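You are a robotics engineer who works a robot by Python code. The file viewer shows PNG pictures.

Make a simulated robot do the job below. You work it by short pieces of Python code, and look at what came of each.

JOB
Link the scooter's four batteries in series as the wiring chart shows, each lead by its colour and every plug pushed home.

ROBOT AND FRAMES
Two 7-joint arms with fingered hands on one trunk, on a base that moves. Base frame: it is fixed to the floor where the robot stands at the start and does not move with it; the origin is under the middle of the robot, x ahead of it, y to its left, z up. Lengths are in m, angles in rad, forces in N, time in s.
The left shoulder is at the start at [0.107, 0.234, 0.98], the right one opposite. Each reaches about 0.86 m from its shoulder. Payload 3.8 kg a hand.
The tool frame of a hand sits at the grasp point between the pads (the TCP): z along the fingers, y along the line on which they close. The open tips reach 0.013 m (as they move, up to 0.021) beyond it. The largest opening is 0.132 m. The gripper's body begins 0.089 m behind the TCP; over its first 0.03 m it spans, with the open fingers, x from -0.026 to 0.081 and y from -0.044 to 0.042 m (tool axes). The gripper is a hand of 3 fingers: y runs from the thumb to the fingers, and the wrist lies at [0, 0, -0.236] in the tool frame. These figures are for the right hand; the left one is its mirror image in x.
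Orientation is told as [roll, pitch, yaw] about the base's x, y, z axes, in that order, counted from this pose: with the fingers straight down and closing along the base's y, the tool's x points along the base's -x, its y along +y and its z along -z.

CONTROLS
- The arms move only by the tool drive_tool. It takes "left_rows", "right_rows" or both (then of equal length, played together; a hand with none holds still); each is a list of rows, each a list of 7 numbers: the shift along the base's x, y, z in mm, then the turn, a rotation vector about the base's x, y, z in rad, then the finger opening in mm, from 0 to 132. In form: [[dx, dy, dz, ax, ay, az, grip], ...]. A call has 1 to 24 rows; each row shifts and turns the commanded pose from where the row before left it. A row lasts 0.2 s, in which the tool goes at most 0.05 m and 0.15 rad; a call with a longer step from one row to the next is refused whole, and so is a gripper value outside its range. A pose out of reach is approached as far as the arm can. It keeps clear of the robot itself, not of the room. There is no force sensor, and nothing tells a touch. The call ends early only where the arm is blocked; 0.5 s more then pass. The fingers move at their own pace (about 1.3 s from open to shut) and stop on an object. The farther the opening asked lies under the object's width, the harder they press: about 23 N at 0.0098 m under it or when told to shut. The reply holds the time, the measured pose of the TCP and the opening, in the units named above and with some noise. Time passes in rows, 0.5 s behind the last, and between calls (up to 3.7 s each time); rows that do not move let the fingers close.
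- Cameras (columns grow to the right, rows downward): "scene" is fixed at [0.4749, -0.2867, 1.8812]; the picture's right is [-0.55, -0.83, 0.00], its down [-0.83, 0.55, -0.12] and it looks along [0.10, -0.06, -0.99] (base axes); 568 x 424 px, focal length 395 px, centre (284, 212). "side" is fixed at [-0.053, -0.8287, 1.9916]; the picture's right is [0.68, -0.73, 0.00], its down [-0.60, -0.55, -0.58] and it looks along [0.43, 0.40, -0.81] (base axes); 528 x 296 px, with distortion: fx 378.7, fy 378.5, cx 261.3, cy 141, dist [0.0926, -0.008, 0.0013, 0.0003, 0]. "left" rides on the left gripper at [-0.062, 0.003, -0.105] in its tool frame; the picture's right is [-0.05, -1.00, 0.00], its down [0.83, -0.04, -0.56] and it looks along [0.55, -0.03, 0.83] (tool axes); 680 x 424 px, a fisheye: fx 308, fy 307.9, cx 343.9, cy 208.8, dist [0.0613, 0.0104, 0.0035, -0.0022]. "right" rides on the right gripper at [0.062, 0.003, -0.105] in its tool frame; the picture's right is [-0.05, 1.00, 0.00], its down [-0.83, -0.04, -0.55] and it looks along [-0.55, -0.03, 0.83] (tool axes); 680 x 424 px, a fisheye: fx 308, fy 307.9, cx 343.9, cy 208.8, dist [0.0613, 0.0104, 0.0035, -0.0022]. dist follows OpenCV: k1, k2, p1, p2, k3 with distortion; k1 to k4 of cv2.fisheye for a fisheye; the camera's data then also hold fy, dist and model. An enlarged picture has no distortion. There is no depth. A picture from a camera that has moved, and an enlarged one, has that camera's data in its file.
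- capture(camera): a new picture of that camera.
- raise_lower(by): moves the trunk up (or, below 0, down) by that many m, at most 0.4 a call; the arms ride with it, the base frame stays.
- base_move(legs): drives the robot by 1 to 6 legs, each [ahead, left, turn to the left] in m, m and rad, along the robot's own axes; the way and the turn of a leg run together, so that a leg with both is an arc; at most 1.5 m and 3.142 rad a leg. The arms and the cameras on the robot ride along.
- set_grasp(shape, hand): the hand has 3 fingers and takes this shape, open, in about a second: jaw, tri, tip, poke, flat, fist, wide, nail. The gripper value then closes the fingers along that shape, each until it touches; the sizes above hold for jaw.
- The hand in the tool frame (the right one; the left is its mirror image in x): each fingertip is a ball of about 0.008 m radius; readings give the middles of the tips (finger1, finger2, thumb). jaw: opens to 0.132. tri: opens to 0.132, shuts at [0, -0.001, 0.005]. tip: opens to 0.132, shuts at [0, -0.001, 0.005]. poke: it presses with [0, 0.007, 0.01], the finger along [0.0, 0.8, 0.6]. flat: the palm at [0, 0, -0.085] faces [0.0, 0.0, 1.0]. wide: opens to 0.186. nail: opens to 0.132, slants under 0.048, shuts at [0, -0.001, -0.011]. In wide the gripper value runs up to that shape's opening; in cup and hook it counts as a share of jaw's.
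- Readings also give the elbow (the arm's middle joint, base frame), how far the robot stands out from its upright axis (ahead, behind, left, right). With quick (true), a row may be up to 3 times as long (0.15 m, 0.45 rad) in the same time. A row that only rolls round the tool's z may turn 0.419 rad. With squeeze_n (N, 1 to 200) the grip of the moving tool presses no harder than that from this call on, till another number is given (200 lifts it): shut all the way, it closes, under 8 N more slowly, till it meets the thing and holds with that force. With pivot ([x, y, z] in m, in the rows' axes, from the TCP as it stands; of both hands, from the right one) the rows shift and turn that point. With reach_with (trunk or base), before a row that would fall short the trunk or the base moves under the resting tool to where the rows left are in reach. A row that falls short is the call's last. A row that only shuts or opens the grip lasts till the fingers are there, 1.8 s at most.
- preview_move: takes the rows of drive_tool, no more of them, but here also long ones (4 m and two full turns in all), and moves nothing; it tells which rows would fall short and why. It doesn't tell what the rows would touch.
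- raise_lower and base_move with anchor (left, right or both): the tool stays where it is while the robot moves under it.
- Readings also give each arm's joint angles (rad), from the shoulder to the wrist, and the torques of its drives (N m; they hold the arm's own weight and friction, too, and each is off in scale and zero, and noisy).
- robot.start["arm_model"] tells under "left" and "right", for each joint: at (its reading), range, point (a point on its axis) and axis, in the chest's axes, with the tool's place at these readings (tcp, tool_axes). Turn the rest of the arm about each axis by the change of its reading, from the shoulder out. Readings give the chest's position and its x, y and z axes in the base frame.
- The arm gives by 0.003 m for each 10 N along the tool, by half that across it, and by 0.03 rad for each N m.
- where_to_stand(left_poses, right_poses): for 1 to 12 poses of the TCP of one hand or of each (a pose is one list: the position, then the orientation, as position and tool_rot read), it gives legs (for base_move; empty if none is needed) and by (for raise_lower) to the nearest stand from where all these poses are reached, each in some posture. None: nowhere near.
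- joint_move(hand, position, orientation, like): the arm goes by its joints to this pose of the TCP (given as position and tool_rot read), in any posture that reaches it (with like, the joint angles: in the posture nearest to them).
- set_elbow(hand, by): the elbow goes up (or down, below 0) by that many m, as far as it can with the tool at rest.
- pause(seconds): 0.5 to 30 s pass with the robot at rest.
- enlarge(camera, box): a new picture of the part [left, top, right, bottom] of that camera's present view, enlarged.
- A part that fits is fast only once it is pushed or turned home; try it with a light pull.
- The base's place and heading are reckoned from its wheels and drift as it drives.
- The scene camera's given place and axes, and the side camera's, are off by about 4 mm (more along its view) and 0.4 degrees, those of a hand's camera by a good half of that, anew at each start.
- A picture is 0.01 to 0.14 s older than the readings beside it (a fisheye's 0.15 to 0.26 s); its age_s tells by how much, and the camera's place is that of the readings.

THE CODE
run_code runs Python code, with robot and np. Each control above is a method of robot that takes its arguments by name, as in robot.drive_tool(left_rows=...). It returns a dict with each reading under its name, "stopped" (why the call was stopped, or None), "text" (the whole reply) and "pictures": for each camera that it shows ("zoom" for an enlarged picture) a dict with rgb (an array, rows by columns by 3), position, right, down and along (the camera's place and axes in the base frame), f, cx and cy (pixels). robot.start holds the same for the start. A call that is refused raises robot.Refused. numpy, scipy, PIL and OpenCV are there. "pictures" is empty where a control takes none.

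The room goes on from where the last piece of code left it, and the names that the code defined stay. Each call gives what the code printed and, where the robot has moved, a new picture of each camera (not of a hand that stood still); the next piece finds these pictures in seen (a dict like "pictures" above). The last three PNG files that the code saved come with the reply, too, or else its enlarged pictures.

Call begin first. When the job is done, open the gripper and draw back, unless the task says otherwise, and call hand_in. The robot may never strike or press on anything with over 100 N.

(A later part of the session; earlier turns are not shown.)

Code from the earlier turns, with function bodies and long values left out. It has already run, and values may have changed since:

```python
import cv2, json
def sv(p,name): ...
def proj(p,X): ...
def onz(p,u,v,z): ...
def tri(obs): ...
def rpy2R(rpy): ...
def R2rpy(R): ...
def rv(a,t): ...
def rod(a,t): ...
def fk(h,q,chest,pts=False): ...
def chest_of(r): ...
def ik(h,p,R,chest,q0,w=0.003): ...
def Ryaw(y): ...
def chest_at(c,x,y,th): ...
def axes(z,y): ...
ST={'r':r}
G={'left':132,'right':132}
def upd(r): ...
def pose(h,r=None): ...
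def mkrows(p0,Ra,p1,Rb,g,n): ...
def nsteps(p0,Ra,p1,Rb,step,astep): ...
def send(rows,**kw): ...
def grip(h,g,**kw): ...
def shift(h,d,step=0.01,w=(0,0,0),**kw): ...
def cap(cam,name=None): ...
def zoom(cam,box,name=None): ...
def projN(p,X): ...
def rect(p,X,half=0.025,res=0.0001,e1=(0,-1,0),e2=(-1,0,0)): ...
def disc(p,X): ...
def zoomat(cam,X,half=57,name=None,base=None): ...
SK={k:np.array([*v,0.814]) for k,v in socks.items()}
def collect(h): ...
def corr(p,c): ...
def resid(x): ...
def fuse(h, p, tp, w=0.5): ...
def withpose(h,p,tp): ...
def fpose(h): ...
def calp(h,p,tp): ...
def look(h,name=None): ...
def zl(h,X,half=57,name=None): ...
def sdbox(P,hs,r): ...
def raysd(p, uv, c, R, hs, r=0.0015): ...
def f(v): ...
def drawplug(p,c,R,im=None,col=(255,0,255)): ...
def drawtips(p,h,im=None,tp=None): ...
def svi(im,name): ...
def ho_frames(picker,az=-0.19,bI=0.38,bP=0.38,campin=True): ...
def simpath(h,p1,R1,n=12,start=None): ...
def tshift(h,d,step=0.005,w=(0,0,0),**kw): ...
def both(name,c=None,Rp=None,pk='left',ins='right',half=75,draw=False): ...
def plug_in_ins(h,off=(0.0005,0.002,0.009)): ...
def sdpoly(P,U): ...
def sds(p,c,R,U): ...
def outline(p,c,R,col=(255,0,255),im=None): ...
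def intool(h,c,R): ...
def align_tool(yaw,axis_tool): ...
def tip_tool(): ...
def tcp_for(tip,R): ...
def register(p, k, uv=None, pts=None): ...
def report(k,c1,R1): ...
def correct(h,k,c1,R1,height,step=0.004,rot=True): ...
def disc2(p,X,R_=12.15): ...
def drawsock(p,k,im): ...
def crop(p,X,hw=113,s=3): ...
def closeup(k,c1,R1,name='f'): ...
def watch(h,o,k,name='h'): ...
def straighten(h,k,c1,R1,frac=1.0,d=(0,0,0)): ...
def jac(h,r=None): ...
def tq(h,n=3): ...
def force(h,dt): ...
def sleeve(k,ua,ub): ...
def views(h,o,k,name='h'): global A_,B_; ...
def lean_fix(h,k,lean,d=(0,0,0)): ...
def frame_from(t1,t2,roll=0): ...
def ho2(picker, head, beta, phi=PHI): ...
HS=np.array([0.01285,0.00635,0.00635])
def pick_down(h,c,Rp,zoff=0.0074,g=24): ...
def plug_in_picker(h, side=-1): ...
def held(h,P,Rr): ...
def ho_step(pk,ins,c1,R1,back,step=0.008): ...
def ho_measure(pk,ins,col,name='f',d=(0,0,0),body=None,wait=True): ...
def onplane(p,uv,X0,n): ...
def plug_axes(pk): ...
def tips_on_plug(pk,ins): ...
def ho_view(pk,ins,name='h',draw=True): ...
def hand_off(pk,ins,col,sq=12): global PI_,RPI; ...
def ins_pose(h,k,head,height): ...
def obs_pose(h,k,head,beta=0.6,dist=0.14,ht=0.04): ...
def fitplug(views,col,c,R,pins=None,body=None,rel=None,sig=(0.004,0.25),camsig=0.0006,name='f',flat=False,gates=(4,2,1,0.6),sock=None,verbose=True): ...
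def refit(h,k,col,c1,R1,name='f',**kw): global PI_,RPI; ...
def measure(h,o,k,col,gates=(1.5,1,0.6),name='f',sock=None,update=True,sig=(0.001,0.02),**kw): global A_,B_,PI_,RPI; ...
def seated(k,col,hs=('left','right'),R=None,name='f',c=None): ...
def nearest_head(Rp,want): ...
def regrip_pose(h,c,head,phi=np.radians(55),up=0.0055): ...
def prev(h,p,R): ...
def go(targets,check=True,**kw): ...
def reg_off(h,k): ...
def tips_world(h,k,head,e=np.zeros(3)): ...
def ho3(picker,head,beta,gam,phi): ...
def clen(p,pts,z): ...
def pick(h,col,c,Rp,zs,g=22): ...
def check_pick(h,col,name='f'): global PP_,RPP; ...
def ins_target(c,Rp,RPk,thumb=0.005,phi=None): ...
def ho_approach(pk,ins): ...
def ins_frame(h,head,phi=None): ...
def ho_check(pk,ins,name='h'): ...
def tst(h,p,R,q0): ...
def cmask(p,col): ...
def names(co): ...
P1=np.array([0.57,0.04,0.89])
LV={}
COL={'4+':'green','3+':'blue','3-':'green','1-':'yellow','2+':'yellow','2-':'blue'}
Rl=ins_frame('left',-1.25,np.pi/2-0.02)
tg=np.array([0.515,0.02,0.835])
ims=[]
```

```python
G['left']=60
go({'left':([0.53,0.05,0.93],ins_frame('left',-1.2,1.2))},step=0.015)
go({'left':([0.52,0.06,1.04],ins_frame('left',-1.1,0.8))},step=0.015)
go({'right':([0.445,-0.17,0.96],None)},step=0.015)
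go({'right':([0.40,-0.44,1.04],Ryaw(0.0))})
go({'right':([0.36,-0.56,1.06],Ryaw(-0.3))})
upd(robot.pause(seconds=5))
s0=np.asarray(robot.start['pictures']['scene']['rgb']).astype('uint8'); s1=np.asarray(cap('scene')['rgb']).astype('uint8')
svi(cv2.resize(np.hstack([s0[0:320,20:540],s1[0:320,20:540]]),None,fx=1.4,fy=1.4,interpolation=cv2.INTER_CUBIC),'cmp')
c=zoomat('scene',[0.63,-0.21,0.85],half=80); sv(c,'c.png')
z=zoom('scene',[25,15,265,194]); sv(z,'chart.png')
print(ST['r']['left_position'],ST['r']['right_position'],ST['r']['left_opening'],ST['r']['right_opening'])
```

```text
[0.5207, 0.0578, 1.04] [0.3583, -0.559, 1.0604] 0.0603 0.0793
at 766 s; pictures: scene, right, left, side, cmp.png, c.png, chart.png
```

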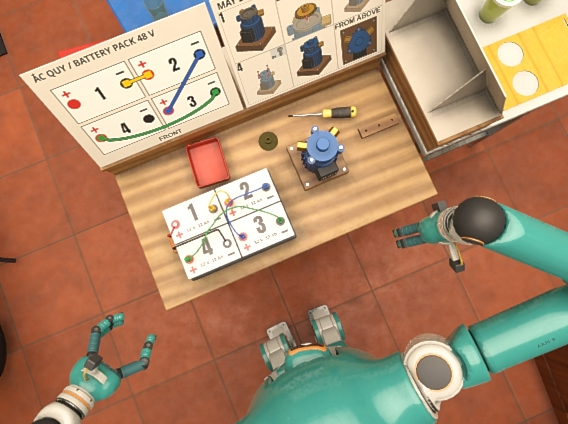

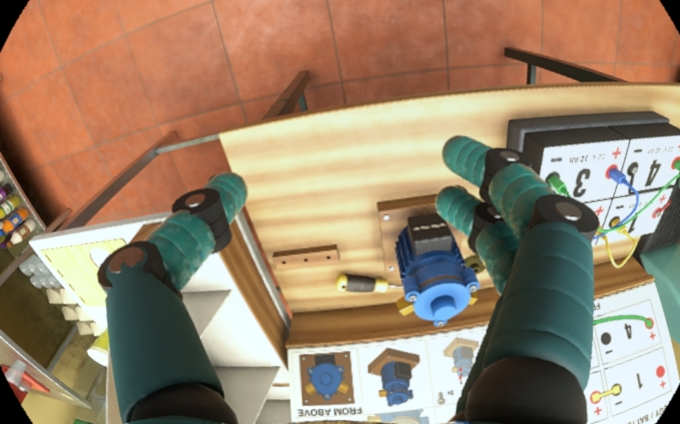

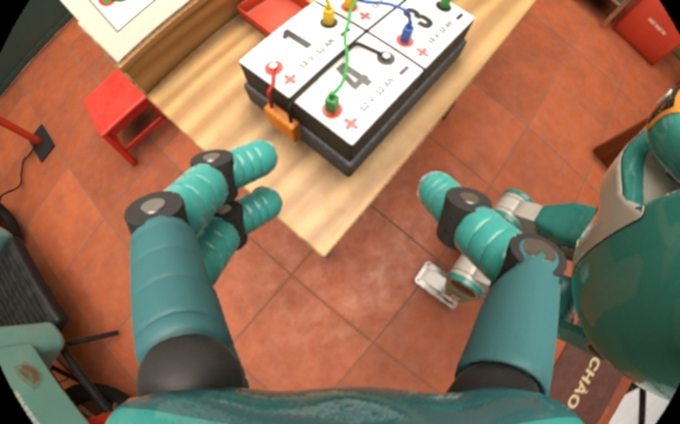

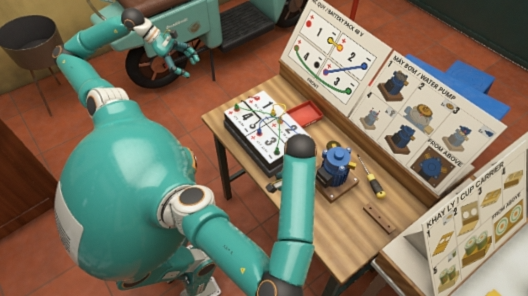

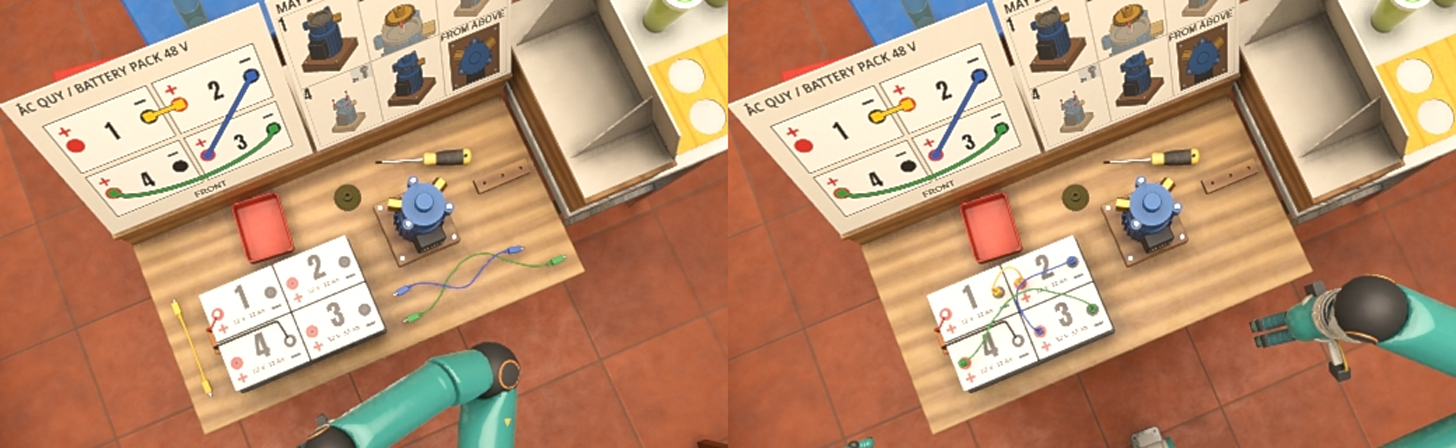

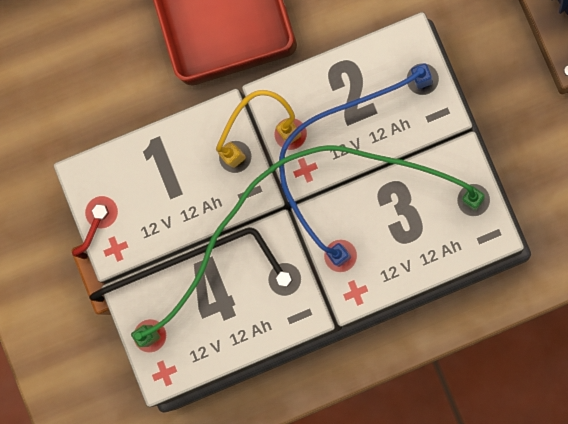

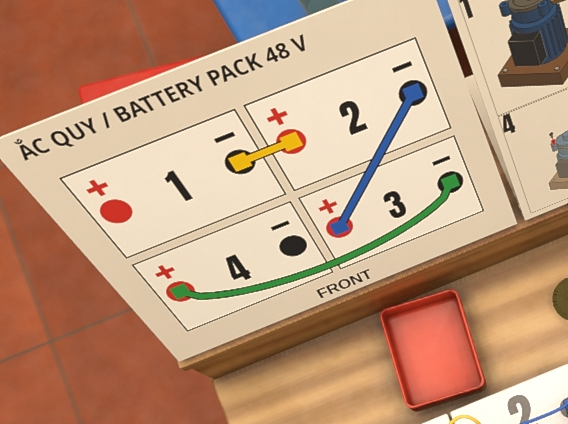

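Request:
hand_in()

```text
Handed in.
```

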